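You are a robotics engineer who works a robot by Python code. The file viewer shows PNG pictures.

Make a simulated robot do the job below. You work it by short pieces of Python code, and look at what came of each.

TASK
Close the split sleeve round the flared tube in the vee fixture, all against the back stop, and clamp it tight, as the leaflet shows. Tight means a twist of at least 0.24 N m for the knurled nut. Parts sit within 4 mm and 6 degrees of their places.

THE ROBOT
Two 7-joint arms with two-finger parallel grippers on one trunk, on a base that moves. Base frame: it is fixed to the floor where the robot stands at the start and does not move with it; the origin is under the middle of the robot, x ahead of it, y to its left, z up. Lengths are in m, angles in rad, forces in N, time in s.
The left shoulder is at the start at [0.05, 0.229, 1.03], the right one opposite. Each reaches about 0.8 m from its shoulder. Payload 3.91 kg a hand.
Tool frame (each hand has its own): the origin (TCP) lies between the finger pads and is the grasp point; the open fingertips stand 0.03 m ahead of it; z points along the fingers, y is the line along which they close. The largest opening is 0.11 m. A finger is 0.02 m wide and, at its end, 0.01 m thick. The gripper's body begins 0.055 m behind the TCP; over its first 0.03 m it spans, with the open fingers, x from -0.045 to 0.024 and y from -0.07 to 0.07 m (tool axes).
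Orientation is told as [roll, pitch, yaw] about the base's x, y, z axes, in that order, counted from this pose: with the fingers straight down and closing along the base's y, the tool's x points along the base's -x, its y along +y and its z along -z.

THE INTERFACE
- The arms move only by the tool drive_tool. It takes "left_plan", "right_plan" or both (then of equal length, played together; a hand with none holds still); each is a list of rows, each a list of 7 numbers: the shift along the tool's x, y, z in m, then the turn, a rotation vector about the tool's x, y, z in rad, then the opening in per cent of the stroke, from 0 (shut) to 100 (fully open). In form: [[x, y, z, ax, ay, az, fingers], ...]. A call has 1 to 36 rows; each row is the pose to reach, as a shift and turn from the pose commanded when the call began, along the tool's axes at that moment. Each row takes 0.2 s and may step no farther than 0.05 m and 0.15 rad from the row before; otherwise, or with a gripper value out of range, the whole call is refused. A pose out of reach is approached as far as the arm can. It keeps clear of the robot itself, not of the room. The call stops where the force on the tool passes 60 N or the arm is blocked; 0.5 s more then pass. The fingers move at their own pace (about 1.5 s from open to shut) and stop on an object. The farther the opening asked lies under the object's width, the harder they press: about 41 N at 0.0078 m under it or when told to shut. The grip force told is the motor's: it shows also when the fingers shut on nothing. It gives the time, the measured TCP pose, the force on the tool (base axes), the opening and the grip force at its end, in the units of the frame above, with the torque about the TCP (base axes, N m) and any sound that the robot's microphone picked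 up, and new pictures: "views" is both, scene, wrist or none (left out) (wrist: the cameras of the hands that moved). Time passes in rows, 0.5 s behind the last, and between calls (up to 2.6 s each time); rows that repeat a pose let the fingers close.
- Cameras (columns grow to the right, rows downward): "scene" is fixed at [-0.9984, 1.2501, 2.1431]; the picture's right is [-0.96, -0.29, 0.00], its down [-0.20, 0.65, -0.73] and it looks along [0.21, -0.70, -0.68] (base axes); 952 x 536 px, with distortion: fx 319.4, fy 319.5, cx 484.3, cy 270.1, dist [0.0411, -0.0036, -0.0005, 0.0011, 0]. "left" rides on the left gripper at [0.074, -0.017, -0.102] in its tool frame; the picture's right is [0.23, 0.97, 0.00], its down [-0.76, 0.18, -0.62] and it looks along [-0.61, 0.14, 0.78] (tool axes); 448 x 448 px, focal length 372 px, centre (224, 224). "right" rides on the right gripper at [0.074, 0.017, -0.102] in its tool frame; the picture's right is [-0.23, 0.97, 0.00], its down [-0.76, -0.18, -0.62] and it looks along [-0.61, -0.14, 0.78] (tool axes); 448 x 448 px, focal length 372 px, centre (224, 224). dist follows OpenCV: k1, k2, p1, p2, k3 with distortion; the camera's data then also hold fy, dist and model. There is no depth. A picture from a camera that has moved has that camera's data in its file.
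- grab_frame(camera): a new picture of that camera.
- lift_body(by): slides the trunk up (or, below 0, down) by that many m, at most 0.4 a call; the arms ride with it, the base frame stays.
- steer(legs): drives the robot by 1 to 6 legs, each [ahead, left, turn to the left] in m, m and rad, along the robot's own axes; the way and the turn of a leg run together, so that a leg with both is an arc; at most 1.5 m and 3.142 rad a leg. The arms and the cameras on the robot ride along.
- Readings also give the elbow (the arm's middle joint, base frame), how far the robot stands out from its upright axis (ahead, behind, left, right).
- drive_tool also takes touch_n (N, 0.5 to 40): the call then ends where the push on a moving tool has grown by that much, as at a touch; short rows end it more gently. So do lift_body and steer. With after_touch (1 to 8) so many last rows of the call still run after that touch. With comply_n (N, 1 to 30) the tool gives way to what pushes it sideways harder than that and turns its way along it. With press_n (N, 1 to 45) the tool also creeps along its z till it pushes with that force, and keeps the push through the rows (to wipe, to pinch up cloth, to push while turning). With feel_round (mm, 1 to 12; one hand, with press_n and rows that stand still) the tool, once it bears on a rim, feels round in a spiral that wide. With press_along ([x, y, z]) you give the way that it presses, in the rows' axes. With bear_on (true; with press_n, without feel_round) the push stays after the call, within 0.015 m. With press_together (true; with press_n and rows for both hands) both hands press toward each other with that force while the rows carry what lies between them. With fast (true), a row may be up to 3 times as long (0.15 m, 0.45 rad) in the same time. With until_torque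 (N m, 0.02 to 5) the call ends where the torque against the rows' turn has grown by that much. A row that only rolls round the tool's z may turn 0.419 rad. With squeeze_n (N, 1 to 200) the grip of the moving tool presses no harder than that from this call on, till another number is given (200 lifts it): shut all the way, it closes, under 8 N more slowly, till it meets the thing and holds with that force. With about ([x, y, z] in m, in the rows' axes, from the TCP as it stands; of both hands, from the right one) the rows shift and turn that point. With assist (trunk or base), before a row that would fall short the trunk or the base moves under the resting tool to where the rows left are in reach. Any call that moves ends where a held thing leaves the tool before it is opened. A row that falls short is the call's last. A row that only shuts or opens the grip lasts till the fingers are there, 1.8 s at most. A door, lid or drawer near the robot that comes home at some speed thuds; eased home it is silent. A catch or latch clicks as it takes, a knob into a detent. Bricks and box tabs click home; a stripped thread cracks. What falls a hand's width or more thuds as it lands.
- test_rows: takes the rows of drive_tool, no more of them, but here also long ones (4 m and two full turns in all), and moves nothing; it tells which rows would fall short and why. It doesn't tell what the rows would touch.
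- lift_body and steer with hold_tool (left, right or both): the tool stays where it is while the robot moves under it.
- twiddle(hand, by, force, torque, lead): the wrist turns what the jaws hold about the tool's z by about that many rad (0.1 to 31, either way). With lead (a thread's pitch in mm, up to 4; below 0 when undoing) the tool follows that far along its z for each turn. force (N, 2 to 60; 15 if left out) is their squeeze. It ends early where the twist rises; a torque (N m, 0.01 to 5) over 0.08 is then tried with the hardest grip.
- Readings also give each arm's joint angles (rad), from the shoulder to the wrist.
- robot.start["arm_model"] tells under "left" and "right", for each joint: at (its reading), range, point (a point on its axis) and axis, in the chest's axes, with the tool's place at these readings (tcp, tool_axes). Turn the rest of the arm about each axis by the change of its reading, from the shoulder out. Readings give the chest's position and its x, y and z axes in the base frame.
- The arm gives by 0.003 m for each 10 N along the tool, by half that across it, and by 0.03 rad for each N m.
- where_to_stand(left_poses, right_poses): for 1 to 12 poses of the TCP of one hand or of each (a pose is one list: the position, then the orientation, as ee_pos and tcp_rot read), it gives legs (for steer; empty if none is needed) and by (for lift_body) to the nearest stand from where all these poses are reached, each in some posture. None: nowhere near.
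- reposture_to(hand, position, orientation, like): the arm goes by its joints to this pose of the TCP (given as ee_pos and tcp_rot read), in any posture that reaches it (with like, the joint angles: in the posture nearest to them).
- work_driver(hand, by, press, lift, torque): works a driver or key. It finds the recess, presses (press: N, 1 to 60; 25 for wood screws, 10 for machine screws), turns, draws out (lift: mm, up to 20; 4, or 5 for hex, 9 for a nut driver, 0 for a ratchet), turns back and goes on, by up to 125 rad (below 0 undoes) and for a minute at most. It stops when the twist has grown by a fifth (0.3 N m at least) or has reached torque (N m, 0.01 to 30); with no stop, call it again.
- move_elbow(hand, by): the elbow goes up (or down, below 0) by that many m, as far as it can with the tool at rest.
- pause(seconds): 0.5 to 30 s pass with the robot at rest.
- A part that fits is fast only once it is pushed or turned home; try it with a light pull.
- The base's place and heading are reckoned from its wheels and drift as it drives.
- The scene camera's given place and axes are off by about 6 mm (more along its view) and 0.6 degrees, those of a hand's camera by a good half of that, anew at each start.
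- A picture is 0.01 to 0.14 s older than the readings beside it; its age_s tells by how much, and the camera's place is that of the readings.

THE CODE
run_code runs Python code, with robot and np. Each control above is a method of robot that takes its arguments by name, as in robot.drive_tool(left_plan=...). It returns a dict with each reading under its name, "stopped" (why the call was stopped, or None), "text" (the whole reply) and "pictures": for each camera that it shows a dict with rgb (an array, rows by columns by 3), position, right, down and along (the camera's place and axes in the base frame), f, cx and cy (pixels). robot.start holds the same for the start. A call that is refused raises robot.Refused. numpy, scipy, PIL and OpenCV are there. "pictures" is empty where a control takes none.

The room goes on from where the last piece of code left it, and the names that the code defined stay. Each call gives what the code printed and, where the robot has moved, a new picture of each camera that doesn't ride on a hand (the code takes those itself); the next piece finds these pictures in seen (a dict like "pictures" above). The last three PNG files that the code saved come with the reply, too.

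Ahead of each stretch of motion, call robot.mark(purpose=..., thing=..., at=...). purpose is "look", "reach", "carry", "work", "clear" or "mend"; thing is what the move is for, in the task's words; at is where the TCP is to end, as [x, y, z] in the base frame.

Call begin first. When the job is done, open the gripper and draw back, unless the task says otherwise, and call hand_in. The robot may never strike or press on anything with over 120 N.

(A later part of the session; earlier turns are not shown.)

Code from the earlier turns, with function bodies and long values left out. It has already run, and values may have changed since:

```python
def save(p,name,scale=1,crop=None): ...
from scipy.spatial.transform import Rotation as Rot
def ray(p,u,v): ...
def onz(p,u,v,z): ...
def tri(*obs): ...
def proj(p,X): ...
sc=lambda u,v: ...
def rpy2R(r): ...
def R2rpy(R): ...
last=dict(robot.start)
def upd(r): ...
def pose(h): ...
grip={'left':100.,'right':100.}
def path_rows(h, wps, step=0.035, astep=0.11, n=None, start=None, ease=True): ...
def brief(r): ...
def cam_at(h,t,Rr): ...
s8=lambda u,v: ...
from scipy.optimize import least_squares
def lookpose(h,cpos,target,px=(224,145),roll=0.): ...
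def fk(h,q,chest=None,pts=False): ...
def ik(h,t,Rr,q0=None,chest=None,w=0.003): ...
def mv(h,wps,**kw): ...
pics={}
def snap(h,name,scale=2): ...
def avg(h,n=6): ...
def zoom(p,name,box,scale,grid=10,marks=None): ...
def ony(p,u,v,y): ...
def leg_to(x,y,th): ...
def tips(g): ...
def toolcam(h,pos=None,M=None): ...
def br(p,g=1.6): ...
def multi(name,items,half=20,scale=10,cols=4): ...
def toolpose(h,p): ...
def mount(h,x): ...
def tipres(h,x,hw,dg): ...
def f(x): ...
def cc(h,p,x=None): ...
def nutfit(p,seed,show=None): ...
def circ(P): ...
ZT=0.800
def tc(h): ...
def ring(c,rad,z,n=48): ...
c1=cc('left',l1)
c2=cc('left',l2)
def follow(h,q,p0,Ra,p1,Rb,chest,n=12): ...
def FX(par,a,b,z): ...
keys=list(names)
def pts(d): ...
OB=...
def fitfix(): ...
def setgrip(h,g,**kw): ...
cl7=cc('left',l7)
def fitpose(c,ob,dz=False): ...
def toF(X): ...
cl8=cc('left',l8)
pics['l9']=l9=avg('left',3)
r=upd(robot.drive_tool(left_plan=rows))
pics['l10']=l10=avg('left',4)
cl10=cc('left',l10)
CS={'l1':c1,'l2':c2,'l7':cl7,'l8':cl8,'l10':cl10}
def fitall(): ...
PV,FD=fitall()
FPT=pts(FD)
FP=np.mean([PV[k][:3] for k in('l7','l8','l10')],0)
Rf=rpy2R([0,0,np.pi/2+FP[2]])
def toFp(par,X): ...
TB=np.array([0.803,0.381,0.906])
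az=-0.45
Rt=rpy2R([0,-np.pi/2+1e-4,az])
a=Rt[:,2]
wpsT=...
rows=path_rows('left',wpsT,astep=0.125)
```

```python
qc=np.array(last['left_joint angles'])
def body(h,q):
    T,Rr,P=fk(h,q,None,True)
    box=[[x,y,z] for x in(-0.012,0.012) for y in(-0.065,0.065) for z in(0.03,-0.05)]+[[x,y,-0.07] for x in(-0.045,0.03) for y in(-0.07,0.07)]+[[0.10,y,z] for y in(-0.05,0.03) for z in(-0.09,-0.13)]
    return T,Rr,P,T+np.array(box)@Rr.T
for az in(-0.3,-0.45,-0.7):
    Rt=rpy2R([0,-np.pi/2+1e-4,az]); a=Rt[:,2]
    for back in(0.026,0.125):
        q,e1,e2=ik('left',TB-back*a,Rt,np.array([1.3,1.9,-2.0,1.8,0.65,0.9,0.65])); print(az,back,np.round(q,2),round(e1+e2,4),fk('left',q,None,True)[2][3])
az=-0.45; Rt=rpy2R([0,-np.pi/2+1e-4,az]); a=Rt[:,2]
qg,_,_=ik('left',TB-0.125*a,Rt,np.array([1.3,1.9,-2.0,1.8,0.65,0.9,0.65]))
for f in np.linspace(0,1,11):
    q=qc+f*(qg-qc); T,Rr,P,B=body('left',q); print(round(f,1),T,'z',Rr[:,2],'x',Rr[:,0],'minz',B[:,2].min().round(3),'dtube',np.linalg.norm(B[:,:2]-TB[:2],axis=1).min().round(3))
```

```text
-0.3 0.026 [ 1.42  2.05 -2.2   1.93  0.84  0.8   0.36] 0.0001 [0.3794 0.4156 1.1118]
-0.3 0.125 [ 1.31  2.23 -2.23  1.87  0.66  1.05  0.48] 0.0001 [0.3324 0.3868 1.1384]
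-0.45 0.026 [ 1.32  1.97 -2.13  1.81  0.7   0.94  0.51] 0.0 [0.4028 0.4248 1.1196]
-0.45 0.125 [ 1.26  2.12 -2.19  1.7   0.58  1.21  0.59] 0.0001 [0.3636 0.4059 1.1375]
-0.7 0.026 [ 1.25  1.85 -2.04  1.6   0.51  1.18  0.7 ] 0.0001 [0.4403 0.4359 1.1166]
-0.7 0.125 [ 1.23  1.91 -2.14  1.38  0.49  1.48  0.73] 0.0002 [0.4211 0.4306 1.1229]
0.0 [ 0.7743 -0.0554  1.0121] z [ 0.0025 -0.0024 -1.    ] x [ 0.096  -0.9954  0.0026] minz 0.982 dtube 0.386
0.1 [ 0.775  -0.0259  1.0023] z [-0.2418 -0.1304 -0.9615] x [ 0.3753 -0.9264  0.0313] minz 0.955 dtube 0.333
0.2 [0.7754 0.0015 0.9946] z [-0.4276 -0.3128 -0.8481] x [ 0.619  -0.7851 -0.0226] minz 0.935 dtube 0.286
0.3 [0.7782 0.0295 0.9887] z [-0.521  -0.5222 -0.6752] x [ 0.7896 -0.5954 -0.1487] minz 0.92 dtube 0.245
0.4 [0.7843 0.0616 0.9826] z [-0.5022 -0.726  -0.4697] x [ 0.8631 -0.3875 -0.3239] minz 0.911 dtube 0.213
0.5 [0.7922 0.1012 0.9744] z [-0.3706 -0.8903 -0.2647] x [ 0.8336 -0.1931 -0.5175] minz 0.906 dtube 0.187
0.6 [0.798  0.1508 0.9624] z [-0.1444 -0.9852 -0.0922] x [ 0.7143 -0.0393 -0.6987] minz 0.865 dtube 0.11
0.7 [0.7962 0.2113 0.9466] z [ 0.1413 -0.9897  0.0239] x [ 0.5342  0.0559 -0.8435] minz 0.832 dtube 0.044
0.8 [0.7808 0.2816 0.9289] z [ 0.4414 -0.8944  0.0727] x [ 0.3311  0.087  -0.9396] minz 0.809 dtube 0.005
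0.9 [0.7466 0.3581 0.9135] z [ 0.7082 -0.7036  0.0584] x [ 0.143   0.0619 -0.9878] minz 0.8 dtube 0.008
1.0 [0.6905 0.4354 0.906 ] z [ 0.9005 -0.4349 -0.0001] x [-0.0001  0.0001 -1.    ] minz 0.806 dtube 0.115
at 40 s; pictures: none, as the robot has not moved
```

```python
Z180=np.diag([-1.,-1,1])
def Rside(az): return rpy2R([0,-np.pi/2,az])@Z180
for az in(0.0,-0.2,-0.45,-0.7):
    Rt=Rside(az); a=Rt[:,2]
    for back in(0.026,0.11):
        q,e1,e2=ik('left',TB-back*a,Rt,np.array([1.3,1.9,-2.0,1.8,0.65,0.9,-2.5])); print(az,back,np.round(q,2),round(e1+e2,4),fk('left',q,None,True)[2][3])
az=-0.45; Rt=Rside(az); a=Rt[:,2]
for seed in([1.3,1.9,-2.0,1.8,0.65,0.9,-2.5],[1.3,1.9,-2.0,1.8,-2.5,-0.9,0.6]):
  qg,_,_=ik('left',TB-0.125*a,Rt,np.array(seed)); print(qg)
  for f in np.linspace(0,1,11):
    q=qc+f*(qg-qc); T,Rr,P,B=body('left',q); print(round(f,1),T,'z',Rr[:,2],'x',Rr[:,0],'minz',B[:,2].min().round(3),'dtube',np.linalg.norm(B[:,:2]-TB[:2],axis=1).min().round(3))
print(Rot.from_matrix(Rf.T@Rt).as_rotvec())
for az in(0,-0.2,-0.45,-0.7):
  Rt=Rside(az); a=Rt[:,2]
  wpsT=[([0.74,0.2,1.05],Rf@Rot.from_rotvec(0.45*Rot.from_matrix(Rf.T@Rt).as_rotvec()).as_matrix(),80),(TB-0.125*a+[0,0,0.1],Rf@Rot.from_rotvec(0.85*Rot.from_matrix(Rf.T@Rt).as_rotvec()).as_matrix(),85),(TB-0.125*a,Rt,85)]
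  rows=path_rows('left',wpsT,astep=0.125); print(az,len(rows),robot.test_rows(left_plan=rows)['text'])
```

```text
0.0 0.026 [ 1.96  2.43 -2.42  2.14  0.76  0.3  -2.93] 0.0004 [0.3049 0.3459 1.0041]
0.0 0.11 [ 1.55  2.47 -2.36  2.18  0.85  0.66 -2.99] 0.0002 [0.2733 0.3363 1.0948]
-0.2 0.026 [ 1.51  2.11 -2.26  2.01  0.93  0.7  -2.91] 0.0002 [0.3622 0.4073 1.1001]
-0.2 0.11 [ 1.37  2.29 -2.27  1.99  0.74  0.9  -2.77] 0.0001 [0.3178 0.3772 1.1292]
-0.45 0.026 [ 1.32  1.97 -2.12  1.81  0.7   0.95 -2.63] 0.0 [0.403  0.4249 1.1198]
-0.45 0.11 [ 1.27  2.1  -2.17  1.72  0.6   1.16 -2.56] 0.0001 [0.3684 0.4086 1.1357]
-0.7 0.026 [ 1.25  1.85 -2.04  1.6   0.51  1.19 -2.44] 0.0001 [0.4404 0.4359 1.1166]
-0.7 0.11 [ 1.23  1.91 -2.12  1.42  0.49  1.43 -2.41] 0.0001 [0.4226 0.431  1.1231]
[ 1.2602  2.1192 -2.1856  1.699   0.5848  1.2065 -2.5512]
0.0 [ 0.7743 -0.0554  1.0121] z [ 0.0025 -0.0024 -1.    ] x [ 0.096  -0.9954  0.0026] minz 0.982 dtube 0.386
0.1 [ 0.7749 -0.0259  1.0022] z [-0.2422 -0.1304 -0.9614] x [ 0.0803 -0.9902  0.1141] minz 0.956 dtube 0.354
0.2 [0.7753 0.0014 0.9946] z [-0.4283 -0.3127 -0.8478] x [ 0.1133 -0.9494  0.2929] minz 0.937 dtube 0.32
0.3 [0.7781 0.0294 0.9886] z [-0.5218 -0.5222 -0.6746] x [ 0.2016 -0.8439  0.4972] minz 0.927 dtube 0.274
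0.4 [0.7842 0.0615 0.9826] z [-0.5032 -0.726  -0.4688] x [ 0.3174 -0.6598  0.6811] minz 0.924 dtube 0.232
0.5 [0.792  0.1011 0.9743] z [-0.3714 -0.8903 -0.2636] x [ 0.41   -0.412   0.8138] minz 0.92 dtube 0.196
0.6 [0.7978 0.1507 0.9623] z [-0.1451 -0.9852 -0.091 ] x [ 0.431  -0.1457  0.8905] minz 0.897 dtube 0.118
0.7 [0.7961 0.2112 0.9465] z [ 0.1409 -0.9897  0.025 ] x [0.3607 0.0749 0.9297] minz 0.877 dtube 0.041
0.8 [0.7807 0.2815 0.9288] z [ 0.4412 -0.8944  0.0735] x [0.2226 0.1884 0.9565] minz 0.861 dtube 0.015
0.9 [0.7465 0.358  0.9134] z [ 0.7081 -0.7036  0.0588] x [0.0776 0.1604 0.984 ] minz 0.853 dtube 0.01
1.0 [0.6905 0.4354 0.906 ] z [ 0.9005 -0.4349 -0.    ] x [ 0. -0.  1.] minz 0.861 dtube 0.115
[ 1.2527  2.1162 -2.1837  1.699  -2.5506 -1.2091  0.5855]
0.0 [ 0.7743 -0.0554  1.0121] z [ 0.0025 -0.0024 -1.    ] x [ 0.096  -0.9954  0.0026] minz 0.982 dtube 0.386
0.1 [ 0.8385 -0.0588  1.0045] z [ 0.0923 -0.3029 -0.9485] x [ 0.293  -0.9022  0.3166] minz 0.972 dtube 0.366
0.2 [ 0.9045 -0.0358  0.9987] z [ 0.2516 -0.5077 -0.824 ] x [ 0.4297 -0.7042  0.5651] minz 0.965 dtube 0.339
0.3 [0.9612 0.0139 0.9897] z [ 0.4416 -0.6019 -0.6653] x [ 0.4816 -0.4667  0.7418] minz 0.955 dtube 0.303
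0.4 [0.9979 0.0847 0.9755] z [ 0.6219 -0.6015 -0.5014] x [ 0.4514 -0.2479  0.8572] minz 0.943 dtube 0.259
0.5 [1.0078 0.1667 0.9571] z [ 0.7643 -0.5421 -0.3492] x [ 0.363  -0.0859  0.9278] minz 0.927 dtube 0.201
0.6 [0.9884 0.249  0.9372] z [ 0.8582 -0.4648 -0.2178] x [0.2494 0.0068 0.9684] minz 0.9 dtube 0.124
0.7 [0.9417 0.3221 0.9192] z [ 0.908  -0.4035 -0.1132] x [0.1407 0.0392 0.9893] minz 0.876 dtube 0.038
0.8 [0.8726 0.3793 0.9063] z [ 0.9251 -0.3774 -0.0407] x [0.0573 0.033  0.9978] minz 0.861 dtube 0.021
0.9 [0.7868 0.4173 0.9011] z [ 0.9206 -0.3905 -0.0036] x [0.0094 0.013  0.9999] minz 0.855 dtube 0.038
1.0 [0.6905 0.4354 0.906 ] z [ 0.9005 -0.4349 -0.    ] x [ 0. -0.  1.] minz 0.861 dtube 0.115
[ 0.7949  1.4206 -0.7949]
0 17 left hand would fall short: row 5, 6, 7, 8, 9, 10, 11, 12, 13, 14, 15, 16, 17 (row 5: joint 4 at its end (1 is at the shoulder); short by 0.036 m and 0.122 rad; another posture of the arm reaches the last pose; with assist the robot looks for a place from which the rows are in reach)
-0.2 17 left hand would fall short: row 5, 6, 7, 8, 9, 10, 11, 12, 13, 14, 15, 16, 17 (row 5: joint 4 at its end (1 is at the shoulder); short by 0.03 m and 0.105 rad; another posture of the arm reaches the last pose; with assist the robot looks for a place from which the rows are in reach)
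-0.45 18 left hand would fall short: row 5, 6, 7, 8, 9, 10, 11, 12, 13, 14, 15, 16, 17, 18 (row 5: joint 4 at its end (1 is at the shoulder); short by 0.01 m and 0.035 rad; another posture of the arm reaches the last pose; with assist the robot looks for a place from which the rows are in reach)
-0.7 18 every row is in reach
at 40 s; pictures: scene
```

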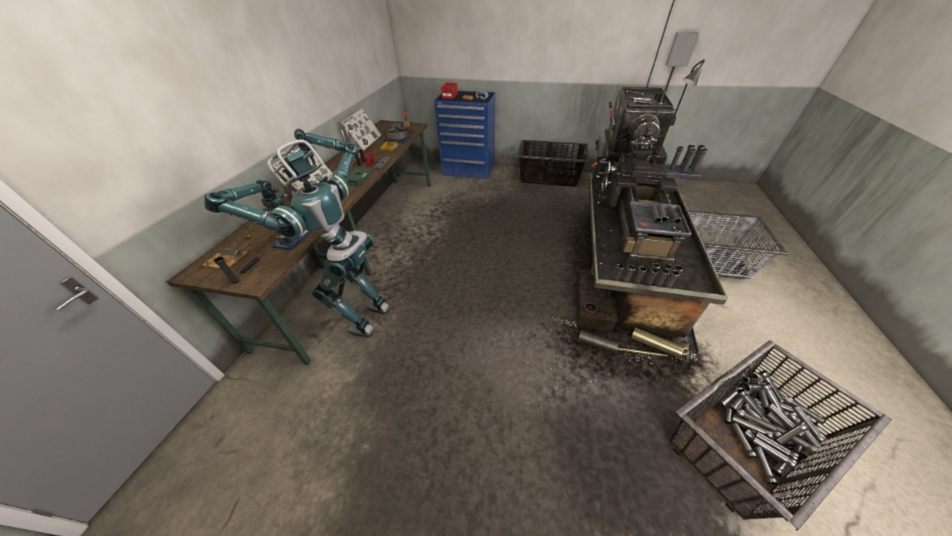

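```python
def rows2poses(h,rows):
    p0,Ra=pose(h); return [(p0+Ra@np.array(r[:3]),Ra@Rot.from_rotvec(r[3:6]).as_matrix()) for r in rows]
def handpts(T,Rr):
    pts_=[[x,y,z] for x in(-0.012,0.012) for y in(-0.07,-0.045,0.045,0.07) for z in(0.03,0,-0.03,-0.05)]+[[x,y,z] for x in(-0.05,0,0.04) for y in(-0.075,-0.04,0,0.04,0.075) for z in(-0.055,-0.09,-0.12)]+[[x,y,z] for x in(0.07,0.105) for y in(-0.055,-0.02,0.02) for z in(-0.085,-0.135)]+[[0.055*np.cos(k),0.055*np.sin(k),z] for k in np.arange(0,6.28,0.78) for z in(-0.15,-0.19,-0.24)]
    return T+np.array(pts_)@Rr.T
def dcyl(B,c,rad,top):
    dr=np.maximum(np.linalg.norm(B[:,:2]-np.array(c)[:2],axis=1)-rad,0); dz=np.maximum(B[:,2]-top,0); return np.hypot(dr,dz).min()
az=-0.6; Rt=Rside(az); a=Rt[:,2]; rv=Rot.from_matrix(Rf.T@Rt).as_rotvec(); Rm=lambda f: Rf@Rot.from_rotvec(f*rv).as_matrix()
wpsT=[([0.785,0.19,1.06],Rm(0.42),80),([0.73,0.385,1.05],Rm(0.78),85),(TB-0.13*a+[0,0,0.07],Rm(0.93),85),(TB-0.12*a+[0,0,0.004],Rt,85)]
rows=path_rows('left',wpsT,astep=0.12); print(len(rows),robot.test_rows(left_plan=rows)['text'])
q=qc.copy()
for T,Rr in rows2poses('left',rows):
    q,e1,e2=ik('left',T,Rr,q); P=fk('left',q,None,True)[2]; fa=np.linspace(P[3],P[5],8)
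    print(T,np.round(q,2),round(dcyl(handpts(T,Rr),TB,0.024,0.97),3),round(dcyl(fa,TB,0.024,0.97)-0.05,3))
```

```text
18 every row is in reach
[ 0.7766 -0.0282  1.015 ] [ 2.16  0.55 -1.79  2.18 -1.14  1.32  0.09] 0.339 0.248
[0.7777 0.0009 1.021 ] [ 2.18  0.71 -1.8   2.27 -1.18  1.29  0.08] 0.307 0.234
[0.7789 0.0321 1.0274] [ 2.2   0.89 -1.8   2.34 -1.2   1.28  0.03] 0.274 0.222
[0.7802 0.0653 1.0343] [ 2.21  1.08 -1.79  2.39 -1.22  1.28 -0.04] 0.24 0.211
[0.7816 0.1003 1.0415] [ 2.22  1.29 -1.78  2.41 -1.23  1.29 -0.14] 0.206 0.205
[0.783  0.1368 1.049 ] [ 2.23  1.49 -1.77  2.41 -1.21  1.3  -0.27] 0.174 0.202
[0.7844 0.1745 1.0568] [ 2.25  1.66 -1.76  2.37 -1.18  1.31 -0.41] 0.145 0.199
[0.7786 0.2126 1.0588] [ 2.26  1.84 -1.76  2.34 -1.14  1.33 -0.55] 0.119 0.194
[0.7679 0.2508 1.0569] [ 2.28  2.01 -1.76  2.29 -1.09  1.34 -0.69] 0.1 0.187
[0.7571 0.289  1.0549] [ 2.31  2.14 -1.76  2.21 -1.04  1.37 -0.81] 0.082 0.183
[0.7464 0.3268 1.053 ] [ 2.34  2.24 -1.76  2.11 -0.98  1.4  -0.92] 0.067 0.188
[0.736  0.3638 1.0511] [ 2.37  2.3  -1.76  1.99 -0.92  1.44 -1.  ] 0.065 0.2
[0.7251 0.3949 1.0395] [ 2.41  2.36 -1.78  1.89 -0.88  1.47 -1.08] 0.057 0.211
[0.7137 0.4181 1.0147] [ 2.44  2.42 -1.82  1.8  -0.86  1.49 -1.17] 0.053 0.22
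[0.7028 0.4401 0.9913] [ 2.47  2.47 -1.85  1.7  -0.84  1.53 -1.24] 0.069 0.234
[0.6969 0.4536 0.9663] [ 2.51  2.51 -1.89  1.61 -0.83  1.55 -1.31] 0.081 0.244
[0.7006 0.4511 0.937 ] [ 2.55  2.56 -1.96  1.58 -0.84  1.54 -1.37] 0.079 0.24
[0.704  0.4488 0.91  ] [ 2.5   2.57 -2.05  1.53 -0.75  1.47 -1.48] 0.077 0.236
at 40 s; pictures: scene
```

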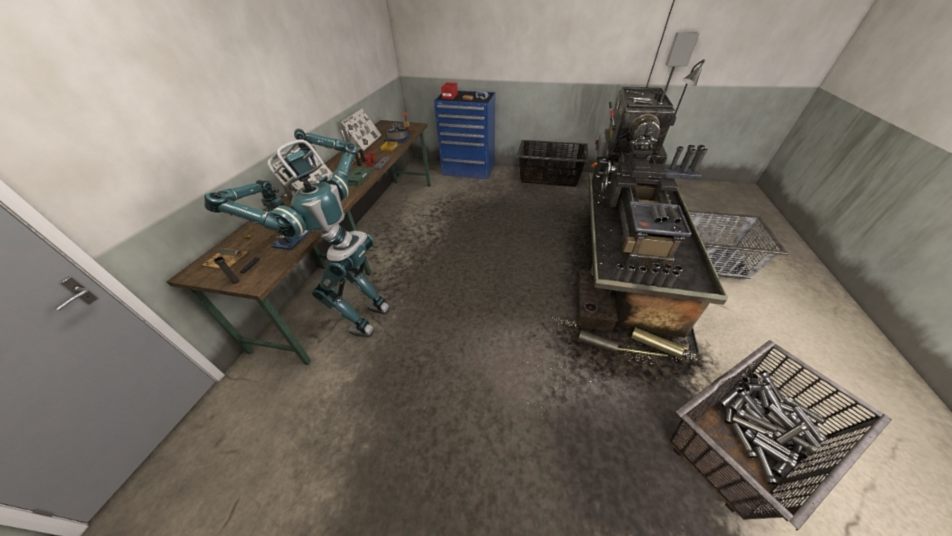

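```python
robot.mark(purpose='reach',thing='flared tube',at=(TB-0.026*a).tolist())
r=mv('left',wpsT,astep=0.12); print(r['left_elbow'],r['chest position'])
pics['l11']=l11=avg('left',4); cl11=cc('left',l11)
zoom(br(l11,1.4),'a.png',(0,0,448,330),3,grid=20,marks=proj(cl11,np.r_[ring(TB,0.0175,0.8,16),ring(TB,0.0175,0.9,16)]))
```

```text
stopped: None t 43.9
left [0.7018, 0.4497, 0.9117] [-1.592, 1.565, 0.953] F [-1.0, -0.1, 0.3] T [0.01, 0.02, 0.01] gap 0.0936 gf 0.0 q [2.395, 2.524, -2.082, 1.538, -0.646, 1.412, -1.559]
right [0.7701, -0.4466, 1.1685] [0.0, 0.003, -0.004] F [-0.4, -0.4, -1.3] T [-0.03, 0.0, 0.0] gap 0.0309 gf 40.5 q [2.859, 1.194, -2.192, 1.908, -0.962, 2.002, -2.435]
left joints allow a turn about the tool's z of [1.396, -5.585]
[0.3499, 0.3291, 0.9186] [0.4582, -0.096, 1.1033]
at 44 s; pictures: scene, a.png
```

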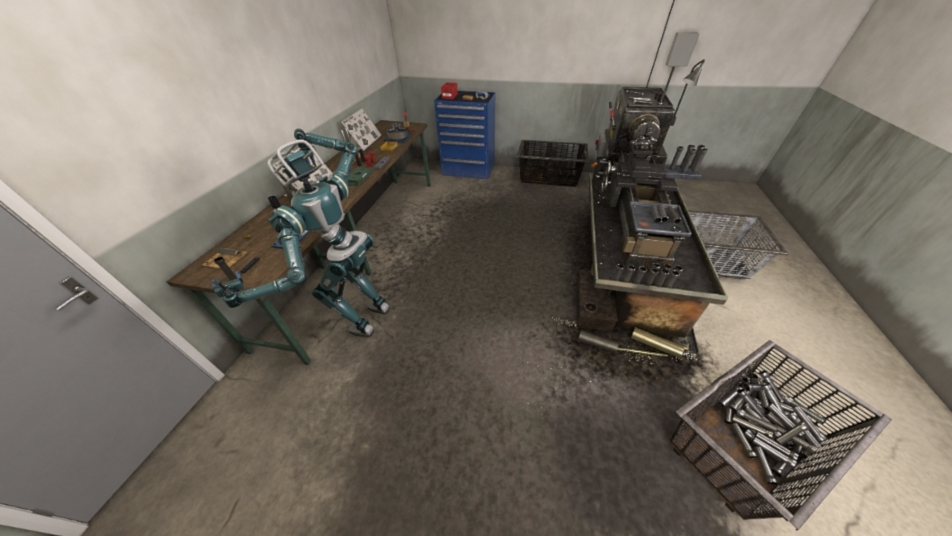

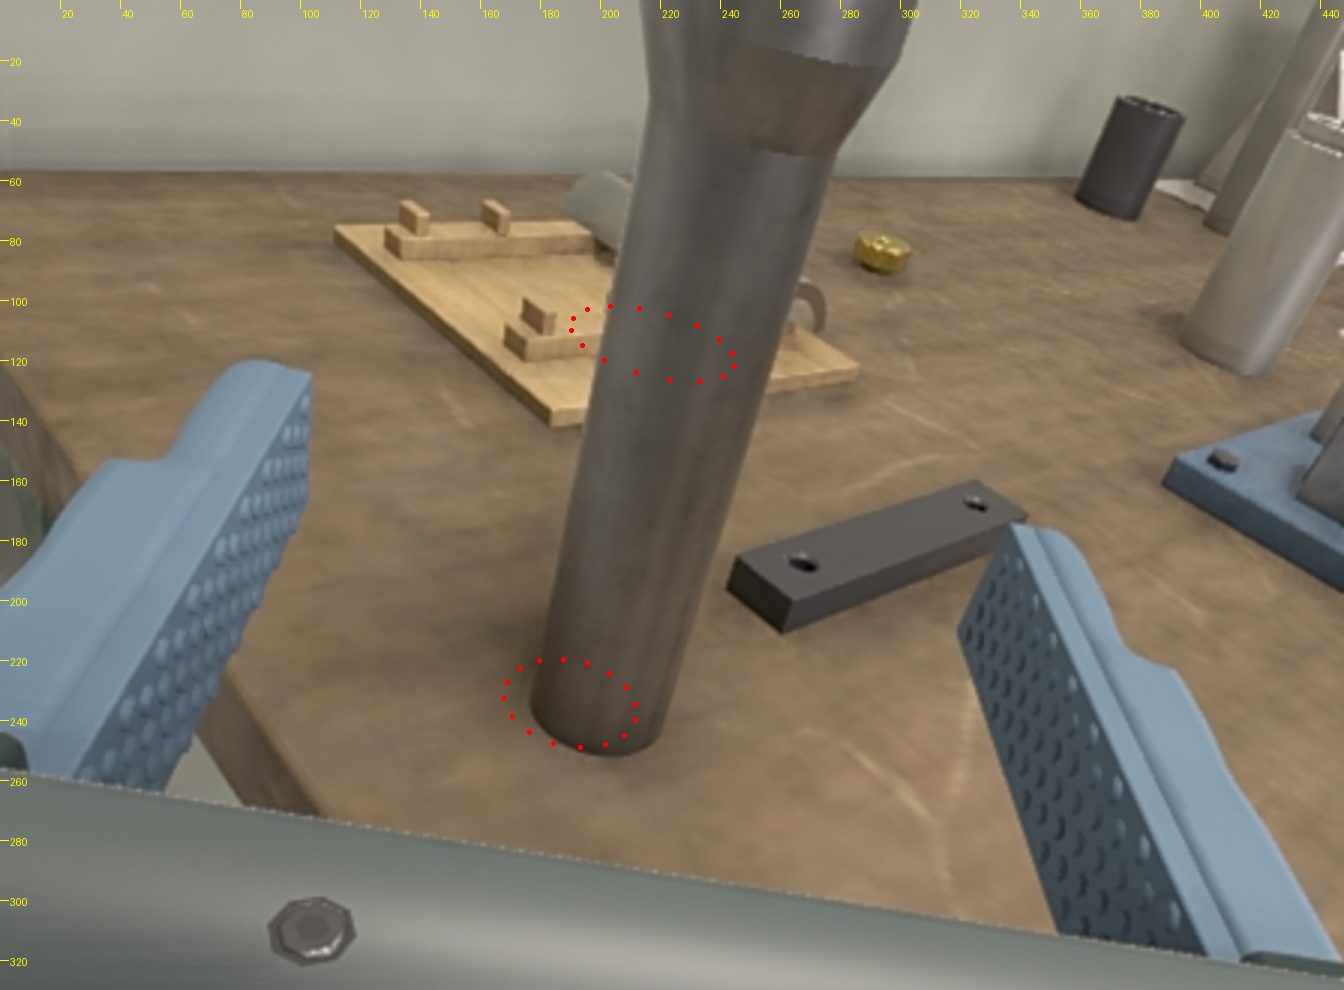

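```python
from scipy.ndimage import map_coordinates, gaussian_filter
def edge_refine(p,P,N,rng=3.0):
    a=gaussian_filter(p['rgb'].astype(float),(0.6,0.6,0)); out=[]
    for (u,v),n in zip(P,N):
        n=np.array(n)/np.linalg.norm(n); tt=np.array([-n[1],n[0]]); s=np.arange(-rng,rng+1e-6,0.1)
        prof=np.zeros((len(s),3))
        for w in(-1,0,1):
            for c in range(3): prof[:,c]+=map_coordinates(a[...,c],[v-0.5+s*n[1]+w*tt[1],u-0.5+s*n[0]+w*tt[0]],order=3,mode='nearest')
        g=np.linalg.norm(np.gradient(prof,axis=0),axis=1); k=np.argmax(g); out.append([u+s[k]*n[0],v+s[k]*n[1]])
    return np.array(out)
Le=edge_refine(l11,np.linspace([215.5,42],[178,228],12),[[1,0.2]]*12); Re=edge_refine(l11,np.linspace([277,58],[222,238],12),[[1,0.3]]*12)
Be=edge_refine(l11,np.array([(181,244),(190,249.5),(197,251.3),(203,251.7),(213,250)]),[[-.7,.7],[-.4,.9],[-.1,1],[0,1],[.4,.9]],2)
def raydist(c,uv,p0,ax):
    o,d=ray(c,*uv); n=np.cross(d,ax); return abs(np.dot(o-p0,n))/np.linalg.norm(n)
def f(x): return np.r_[[raydist(cl11,uv,np.array([x[0],x[1],0]),[0,0,1])-x[2] for uv in np.r_[Le,Re]],[np.linalg.norm(onz(cl11,*uv,ZT)[:2]-x[:2])-x[2] for uv in Be]]*1000
s=least_squares(f,[0.797,0.375,0.0175],loss='soft_l1',f_scale=0.3); print(s.x,np.round(s.fun,1))
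TB=np.array([s.x[0],s.x[1],0.906]); RTU=s.x[2]
print('strap',[onz(cl11,u,v,0.812) for u,v in[(267.7,187.3),(325.3,167.7)]],onz(cl11,260.7,210.7,0.8),onz(cl11,264.7,200.7,0.812))
```

```text
[0.7978 0.3759 0.0177] [-0.1 -0.5 -0.3  0.1  0.1  0.2  0.5  0.   0.  -0.2 -0.2  0.2  0.   0.2
  0.2 -0.1  0.2  0.1  0.  -0.  -0.3 -0.1 -0.2 -0.1  0.  -0.1  0.1 -0.
 -0. ]
strap [array([0.8256, 0.285 , 0.812 ]), array([0.839 , 0.1875, 0.812 ])] [0.8095 0.3022 0.8   ] [0.8088 0.3026 0.812 ]
at 44 s; pictures: none, as the robot has not moved
```

```python
r=mv('left',[(TB-0.06*a,Rt,65),(TB-0.026*a,Rt,52)],step=0.018)
pics['l12']=l12=avg('left',4); cl12=cc('left',l12)
t,Rr=pose('left'); print(Rr.T@(TB-t)); t,Rr=toolpose('left',l12); print(Rr.T@(TB-t))
def sil(c,p0,ax,rad,ss):
    ax=np.array(ax,float); o=c['position']; v=(o-p0)-np.dot(o-p0,ax)*ax; D=np.linalg.norm(v); v/=D; w=np.cross(ax,v); al=np.arccos(rad/D)
    return [proj(c,np.array([p0+s*ax+rad*(np.cos(al)*v+sg*np.sin(al)*w) for s in ss])) for sg in(1,-1)]
A,B=sil(cl12,TB,[0,0,1],RTU,np.linspace(-0.06,0.036,13))
zoom(br(l12,1.4),'a.png',(0,0,448,330),3,grid=20,marks=np.r_[A,B])
```

```text
stopped: None t 45.4
left [0.7774, 0.3894, 0.9049] [-0.13, 1.564, 2.41] F [0.0, -0.3, -0.1] T [0.0, 0.0, 0.0] gap 0.0566 gf 0.0 q [2.288, 2.377, -2.33, 1.724, -0.463, 1.03, -1.702]
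right [0.7701, -0.4465, 1.1686] [0.0, 0.003, -0.004] F [-0.2, -0.1, -1.6] T [0.02, 0.01, -0.05] gap 0.0309 gf 40.6 q [2.861, 1.19, -2.19, 1.902, -0.958, 2.005, -2.436]
left joints allow a turn about the tool's z of [1.571, -5.585]
[ 0.0013 -0.0004  0.0245]
[0.     0.0001 0.0252]
at 45 s; pictures: scene, a.png
```

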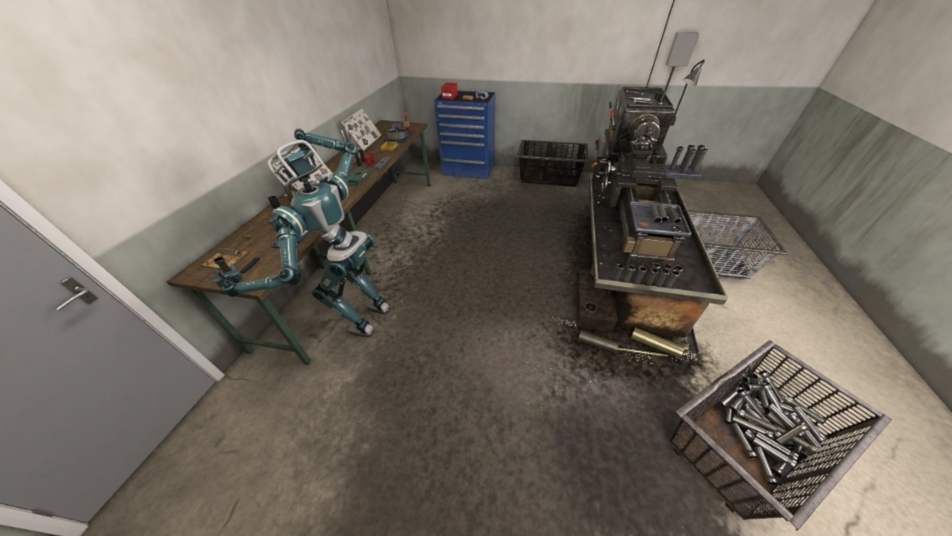

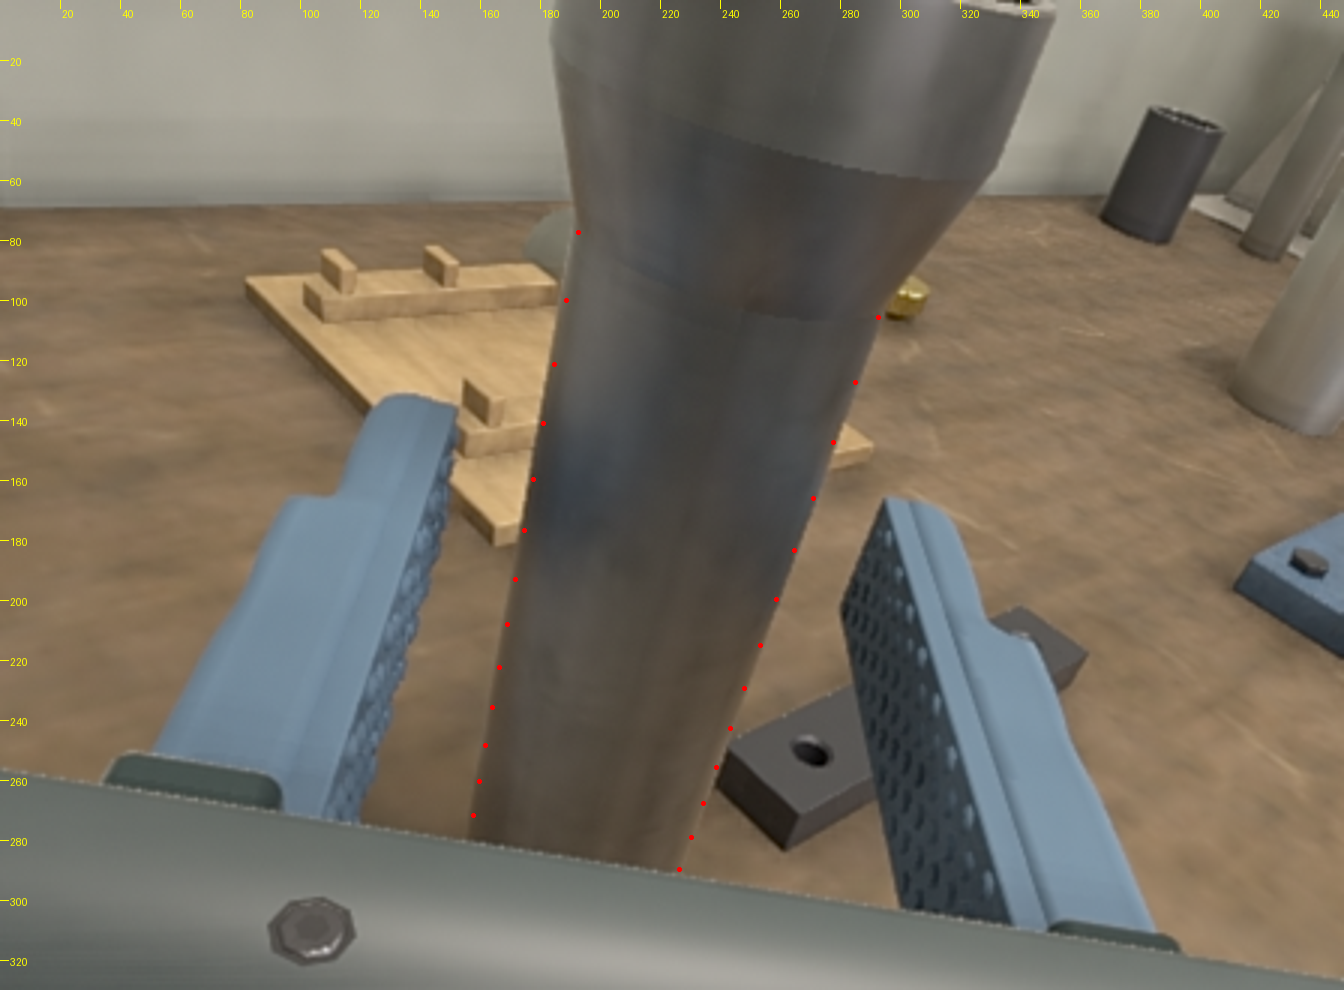

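```python
r=setgrip('left',22)
pics['l13']=l13=avg('left',4)
if 0.031<r['left_finger_gap']<0.038:
    t,Rr=pose('left'); print(t)
    robot.mark(purpose='carry',thing='flared tube',at=FX(FP,0,0.107,0.888).tolist())
    rv=Rot.from_matrix(Rf.T@Rt).as_rotvec()
    wps=[(t+[0,0,0.05],Rt,22),([0.785,0.33,1.02],Rm(0.82),22),([0.79,0.16,1.04],Rm(0.42),22),(FX(FP,0,0.095,1.01),Rm(0.04),22),(FX(FP,0,0.113,0.975),Rf,22)]
    rows=path_rows('left',wps,astep=0.11); tr=robot.test_rows(left_plan=rows)['text']; print(len(rows),tr)
    print([round(float((T+Rr@[-0.106,0,0.025])[2]),3) for T,Rr in rows2poses('left',rows)])
    if 'every row' in tr:
        r=mv('left',wps,astep=0.11)
        pics['l14']=l14=avg('left',4); cl14=cc('left',l14)
        zoom(br(l14,1.4),'a.png',(0,0,448,330),3,grid=20,marks=proj(cl14,np.array([FX(FP,*v) for k,v in FPT.items()])))
```

```text
stopped: None t 46.2
left [0.7769, 0.3885, 0.905] [-0.177, 1.564, 2.364] F [0.2, 1.4, 0.4] T [0.03, -0.01, 0.01] gap 0.0353 gf 41.3 q [2.288, 2.379, -2.328, 1.726, -0.463, 1.03, -1.702]
right [0.7701, -0.4465, 1.1685] [0.0, 0.003, -0.004] F [-0.5, -0.1, -0.9] T [-0.01, -0.01, -0.01] gap 0.0309 gf 40.8 q [2.861, 1.192, -2.19, 1.902, -0.958, 2.005, -2.436]
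left_mean force [0.42, 0.08, -0.06]
right_mean force [-0.07, -0.04, -0.84]
left joints allow a turn about the tool's z of [1.571, -5.585]
[0.7769 0.3885 0.905 ]
19 every row is in reach
[0.826, 0.852, 0.871, 0.892, 0.912, 0.917, 0.923, 0.931, 0.939, 0.949, 0.958, 0.96, 0.963, 0.966, 0.97, 0.973, 0.977, 0.97, 0.95]
stopped: None t 50.7
left [0.7834, -0.0935, 0.9769] [-0.002, 0.006, 1.666] F [0.5, 0.5, -3.2] T [-0.05, -0.03, -0.03] gap 0.0353 gf 41.0 q [1.749, 0.307, -1.522, 2.009, -1.377, 1.585, 0.236]
right [0.7703, -0.4465, 1.1684] [0.0, 0.003, -0.004] F [-0.6, 0.7, -1.4] T [-0.02, 0.01, -0.05] gap 0.0309 gf 40.9 q [2.857, 1.197, -2.19, 1.909, -0.962, 2.002, -2.433]
left joints allow a turn about the tool's z of [3.142, -3.84]
at 51 s; pictures: scene, a.png
```

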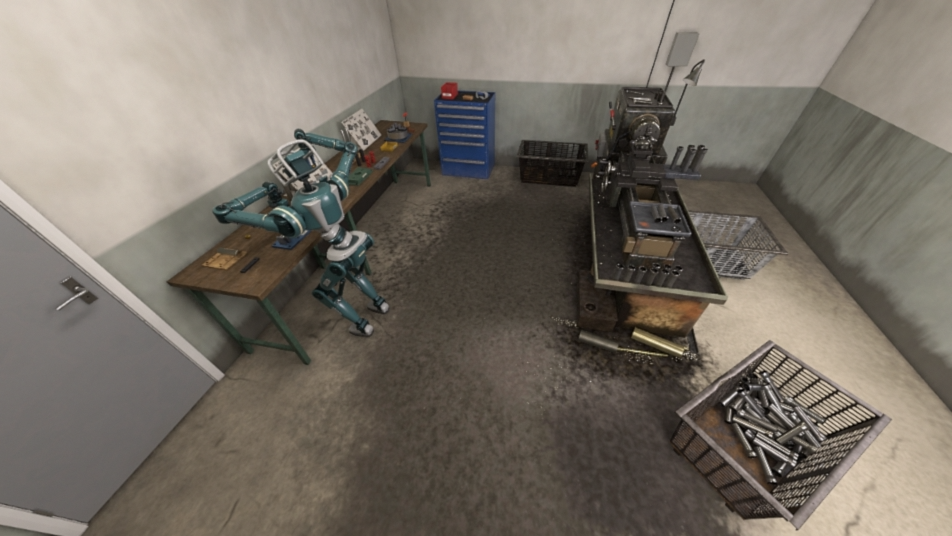

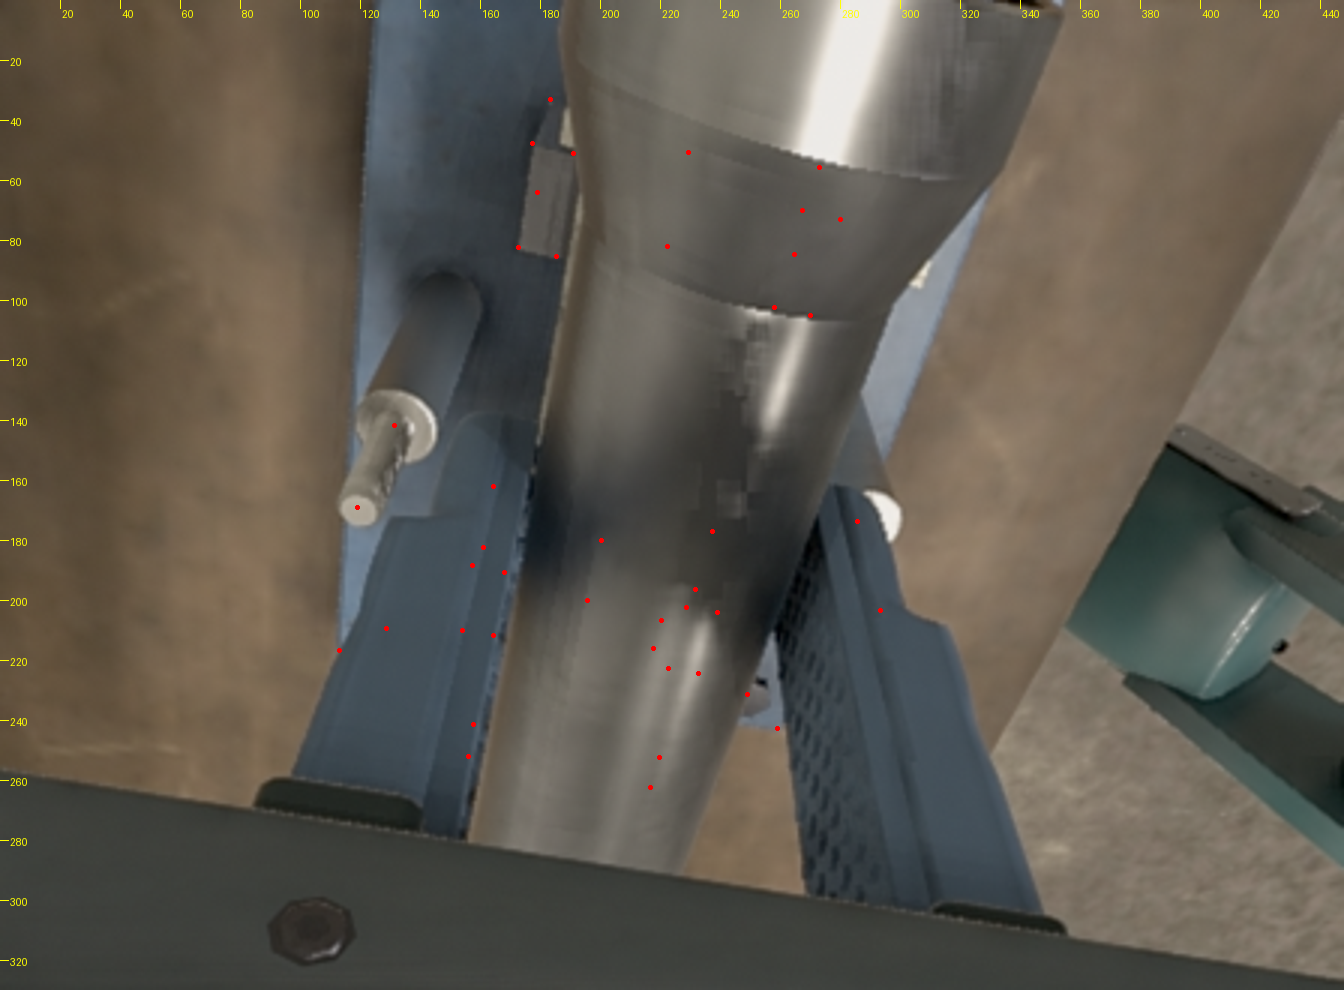

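```python
r=mv('left',[(FX(FP,0,0.111,0.93),Rf,22),(FX(FP,0,0.111,0.892),Rf,22)],step=0.014)
print(toF(pose('left')[0]))
pics['l15']=l15=avg('left',4); cl15=cc('left',l15); print(toF(toolpose('left',l15)[0]))
zoom(br(l15,1.4),'a.png',(0,0,448,330),3,grid=20,marks=proj(cl15,np.array([FX(FP,*v) for k,v in FPT.items()])))
```

```text
stopped: None t 52.5
left [0.7816, -0.093, 0.8927] [-0.002, -0.001, 1.674] F [0.1, -0.2, -2.6] T [-0.08, -0.01, 0.0] gap 0.0353 gf 41.2 q [1.606, 0.298, -1.676, 2.033, -1.583, 1.471, 0.269]
right [0.7703, -0.4465, 1.1685] [0.0, 0.003, -0.004] F [-0.9, 0.4, -1.1] T [-0.02, 0.0, 0.01] gap 0.0309 gf 40.2 q [2.857, 1.197, -2.19, 1.909, -0.962, 2.002, -2.433]
left joints allow a turn about the tool's z of [3.142, -2.618]
[-0.0006  0.1114  0.8927]
[-0.      0.1134  0.8917]
at 53 s; pictures: scene, a.png
```

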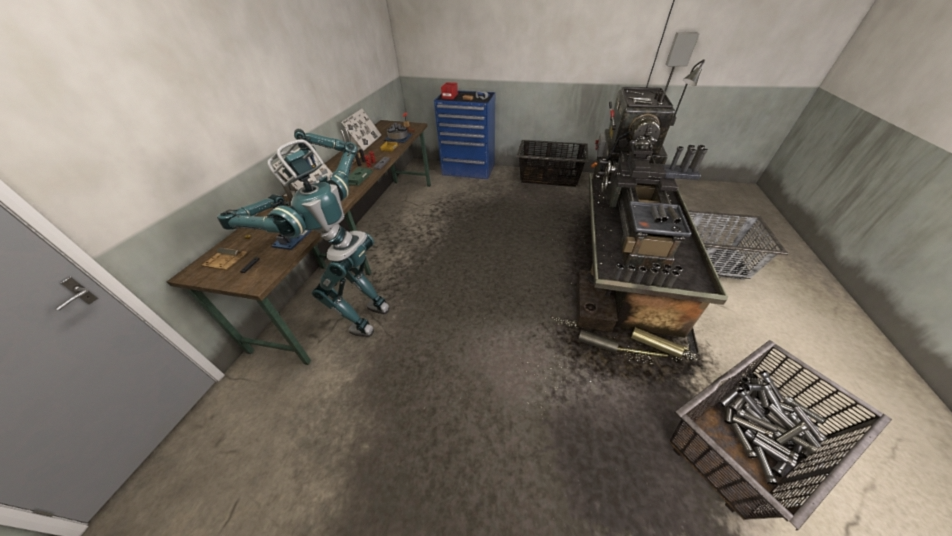

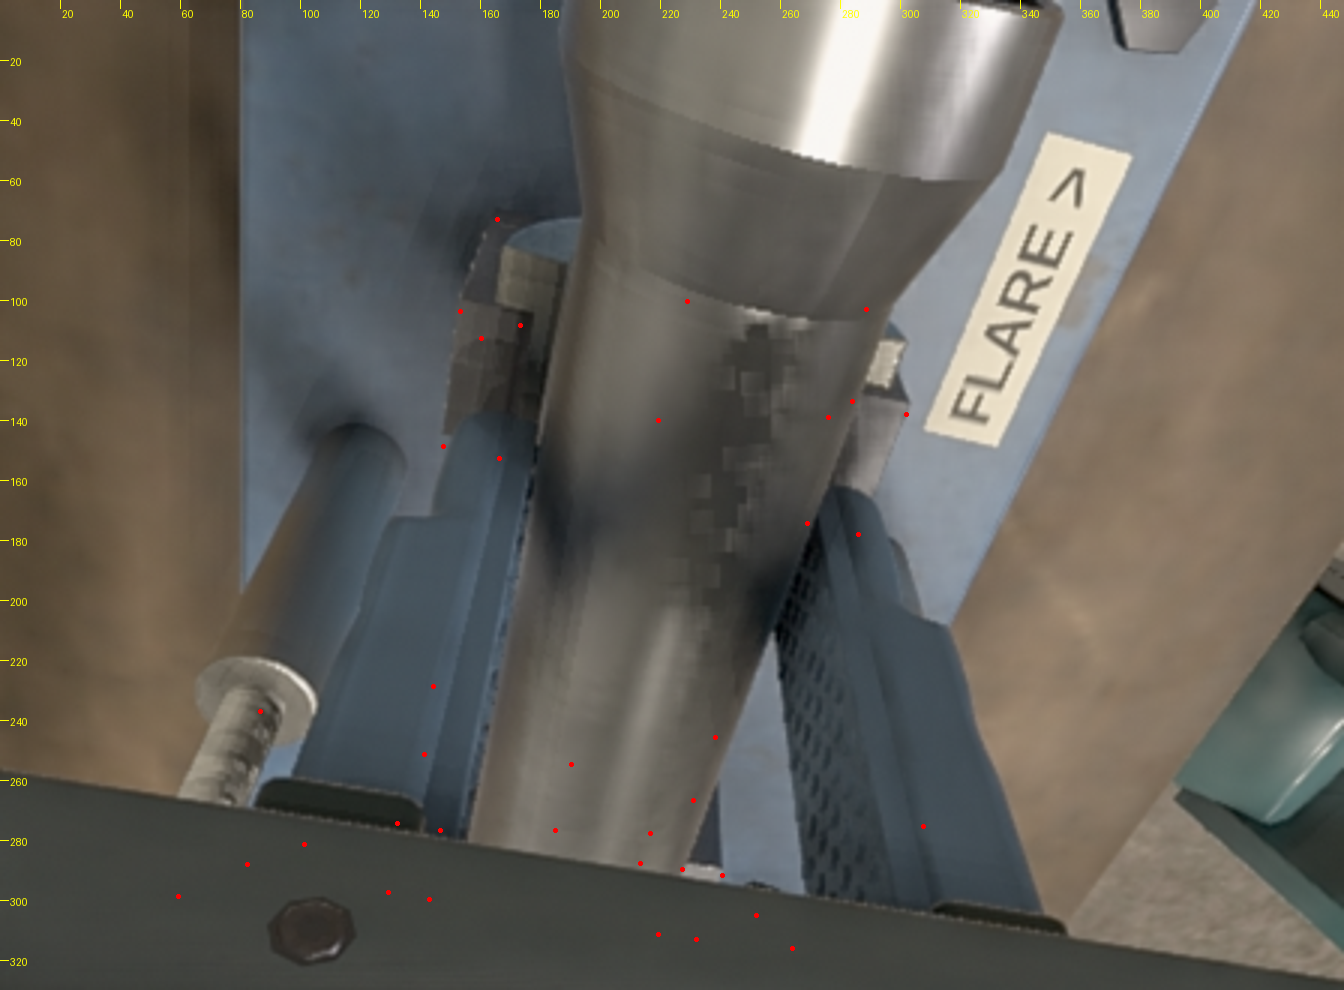

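```python
r=mv('left',[(FX(FP,0,0.109,0.8905),Rf,22),(FX(FP,0,0.099,0.8905),Rf,22)],step=0.0015,ease=False,touch_n=3)
f1=toF(pose('left')[0]); print(f1)
if r['stopped']:
    r=mv('left',[(FX(FP,0,f1[1],0.882),Rf,22)],step=0.0012,ease=False,touch_n=3)
    print(toF(pose('left')[0]))
pics['l16']=l16=avg('left',4); cl16=cc('left',l16); print(toF(toolpose('left',l16)[0]))
zoom(br(l16,1.4),'a.png',(0,0,448,330),3,grid=20)
```

```text
stopped: stopped in row 5 (left hand): the force on the tool changed by as much as was asked; the commanded pose now lies on the row's line, as far along as the tool got t 54.1
left [0.7807, -0.0884, 0.8927] [-0.002, -0.001, 1.676] F [-0.4, 0.1, -2.4] T [-0.06, 0.02, 0.0] gap 0.0353 gf 41.0 q [1.604, 0.314, -1.677, 2.044, -1.587, 1.471, 0.265]
right [0.7702, -0.4465, 1.1685] [0.0, 0.003, -0.004] F [-1.0, 0.0, -1.0] T [0.01, -0.02, -0.04] gap 0.0309 gf 41.1 q [2.857, 1.197, -2.19, 1.909, -0.962, 2.002, -2.433]
left joints allow a turn about the tool's z of [3.142, -2.618]
stopped in row 5 (left hand) the force on the tool changed by as much as was asked; the commanded pose now lies on the row's line, as far along as the tool got
[-0.0011  0.1068  0.8927]
stopped: stopped in row 3 (left hand): the force on the tool changed by as much as was asked; the commanded pose now lies on the row's line, as far along as the tool got t 55.2
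left [0.781, -0.0885, 0.8923] [-0.002, -0.001, 1.674] F [-0.4, 0.3, -2.5] T [-0.03, -0.02, 0.0] gap 0.0353 gf 40.6 q [1.602, 0.314, -1.677, 2.044, -1.588, 1.471, 0.264]
right [0.7702, -0.4465, 1.1684] [0.0, 0.003, -0.004] F [-0.3, -0.8, -1.0] T [0.01, 0.01, -0.04] gap 0.0309 gf 41.0 q [2.857, 1.197, -2.19, 1.909, -0.962, 2.002, -2.433]
left joints allow a turn about the tool's z of [3.142, -2.618]
stopped in row 3 (left hand) the force on the tool changed by as much as was asked; the commanded pose now lies on the row's line, as far along as the tool got
[-0.0008  0.1069  0.8923]
[0.0005 0.1056 0.892 ]
at 55 s; pictures: scene, a.png
```

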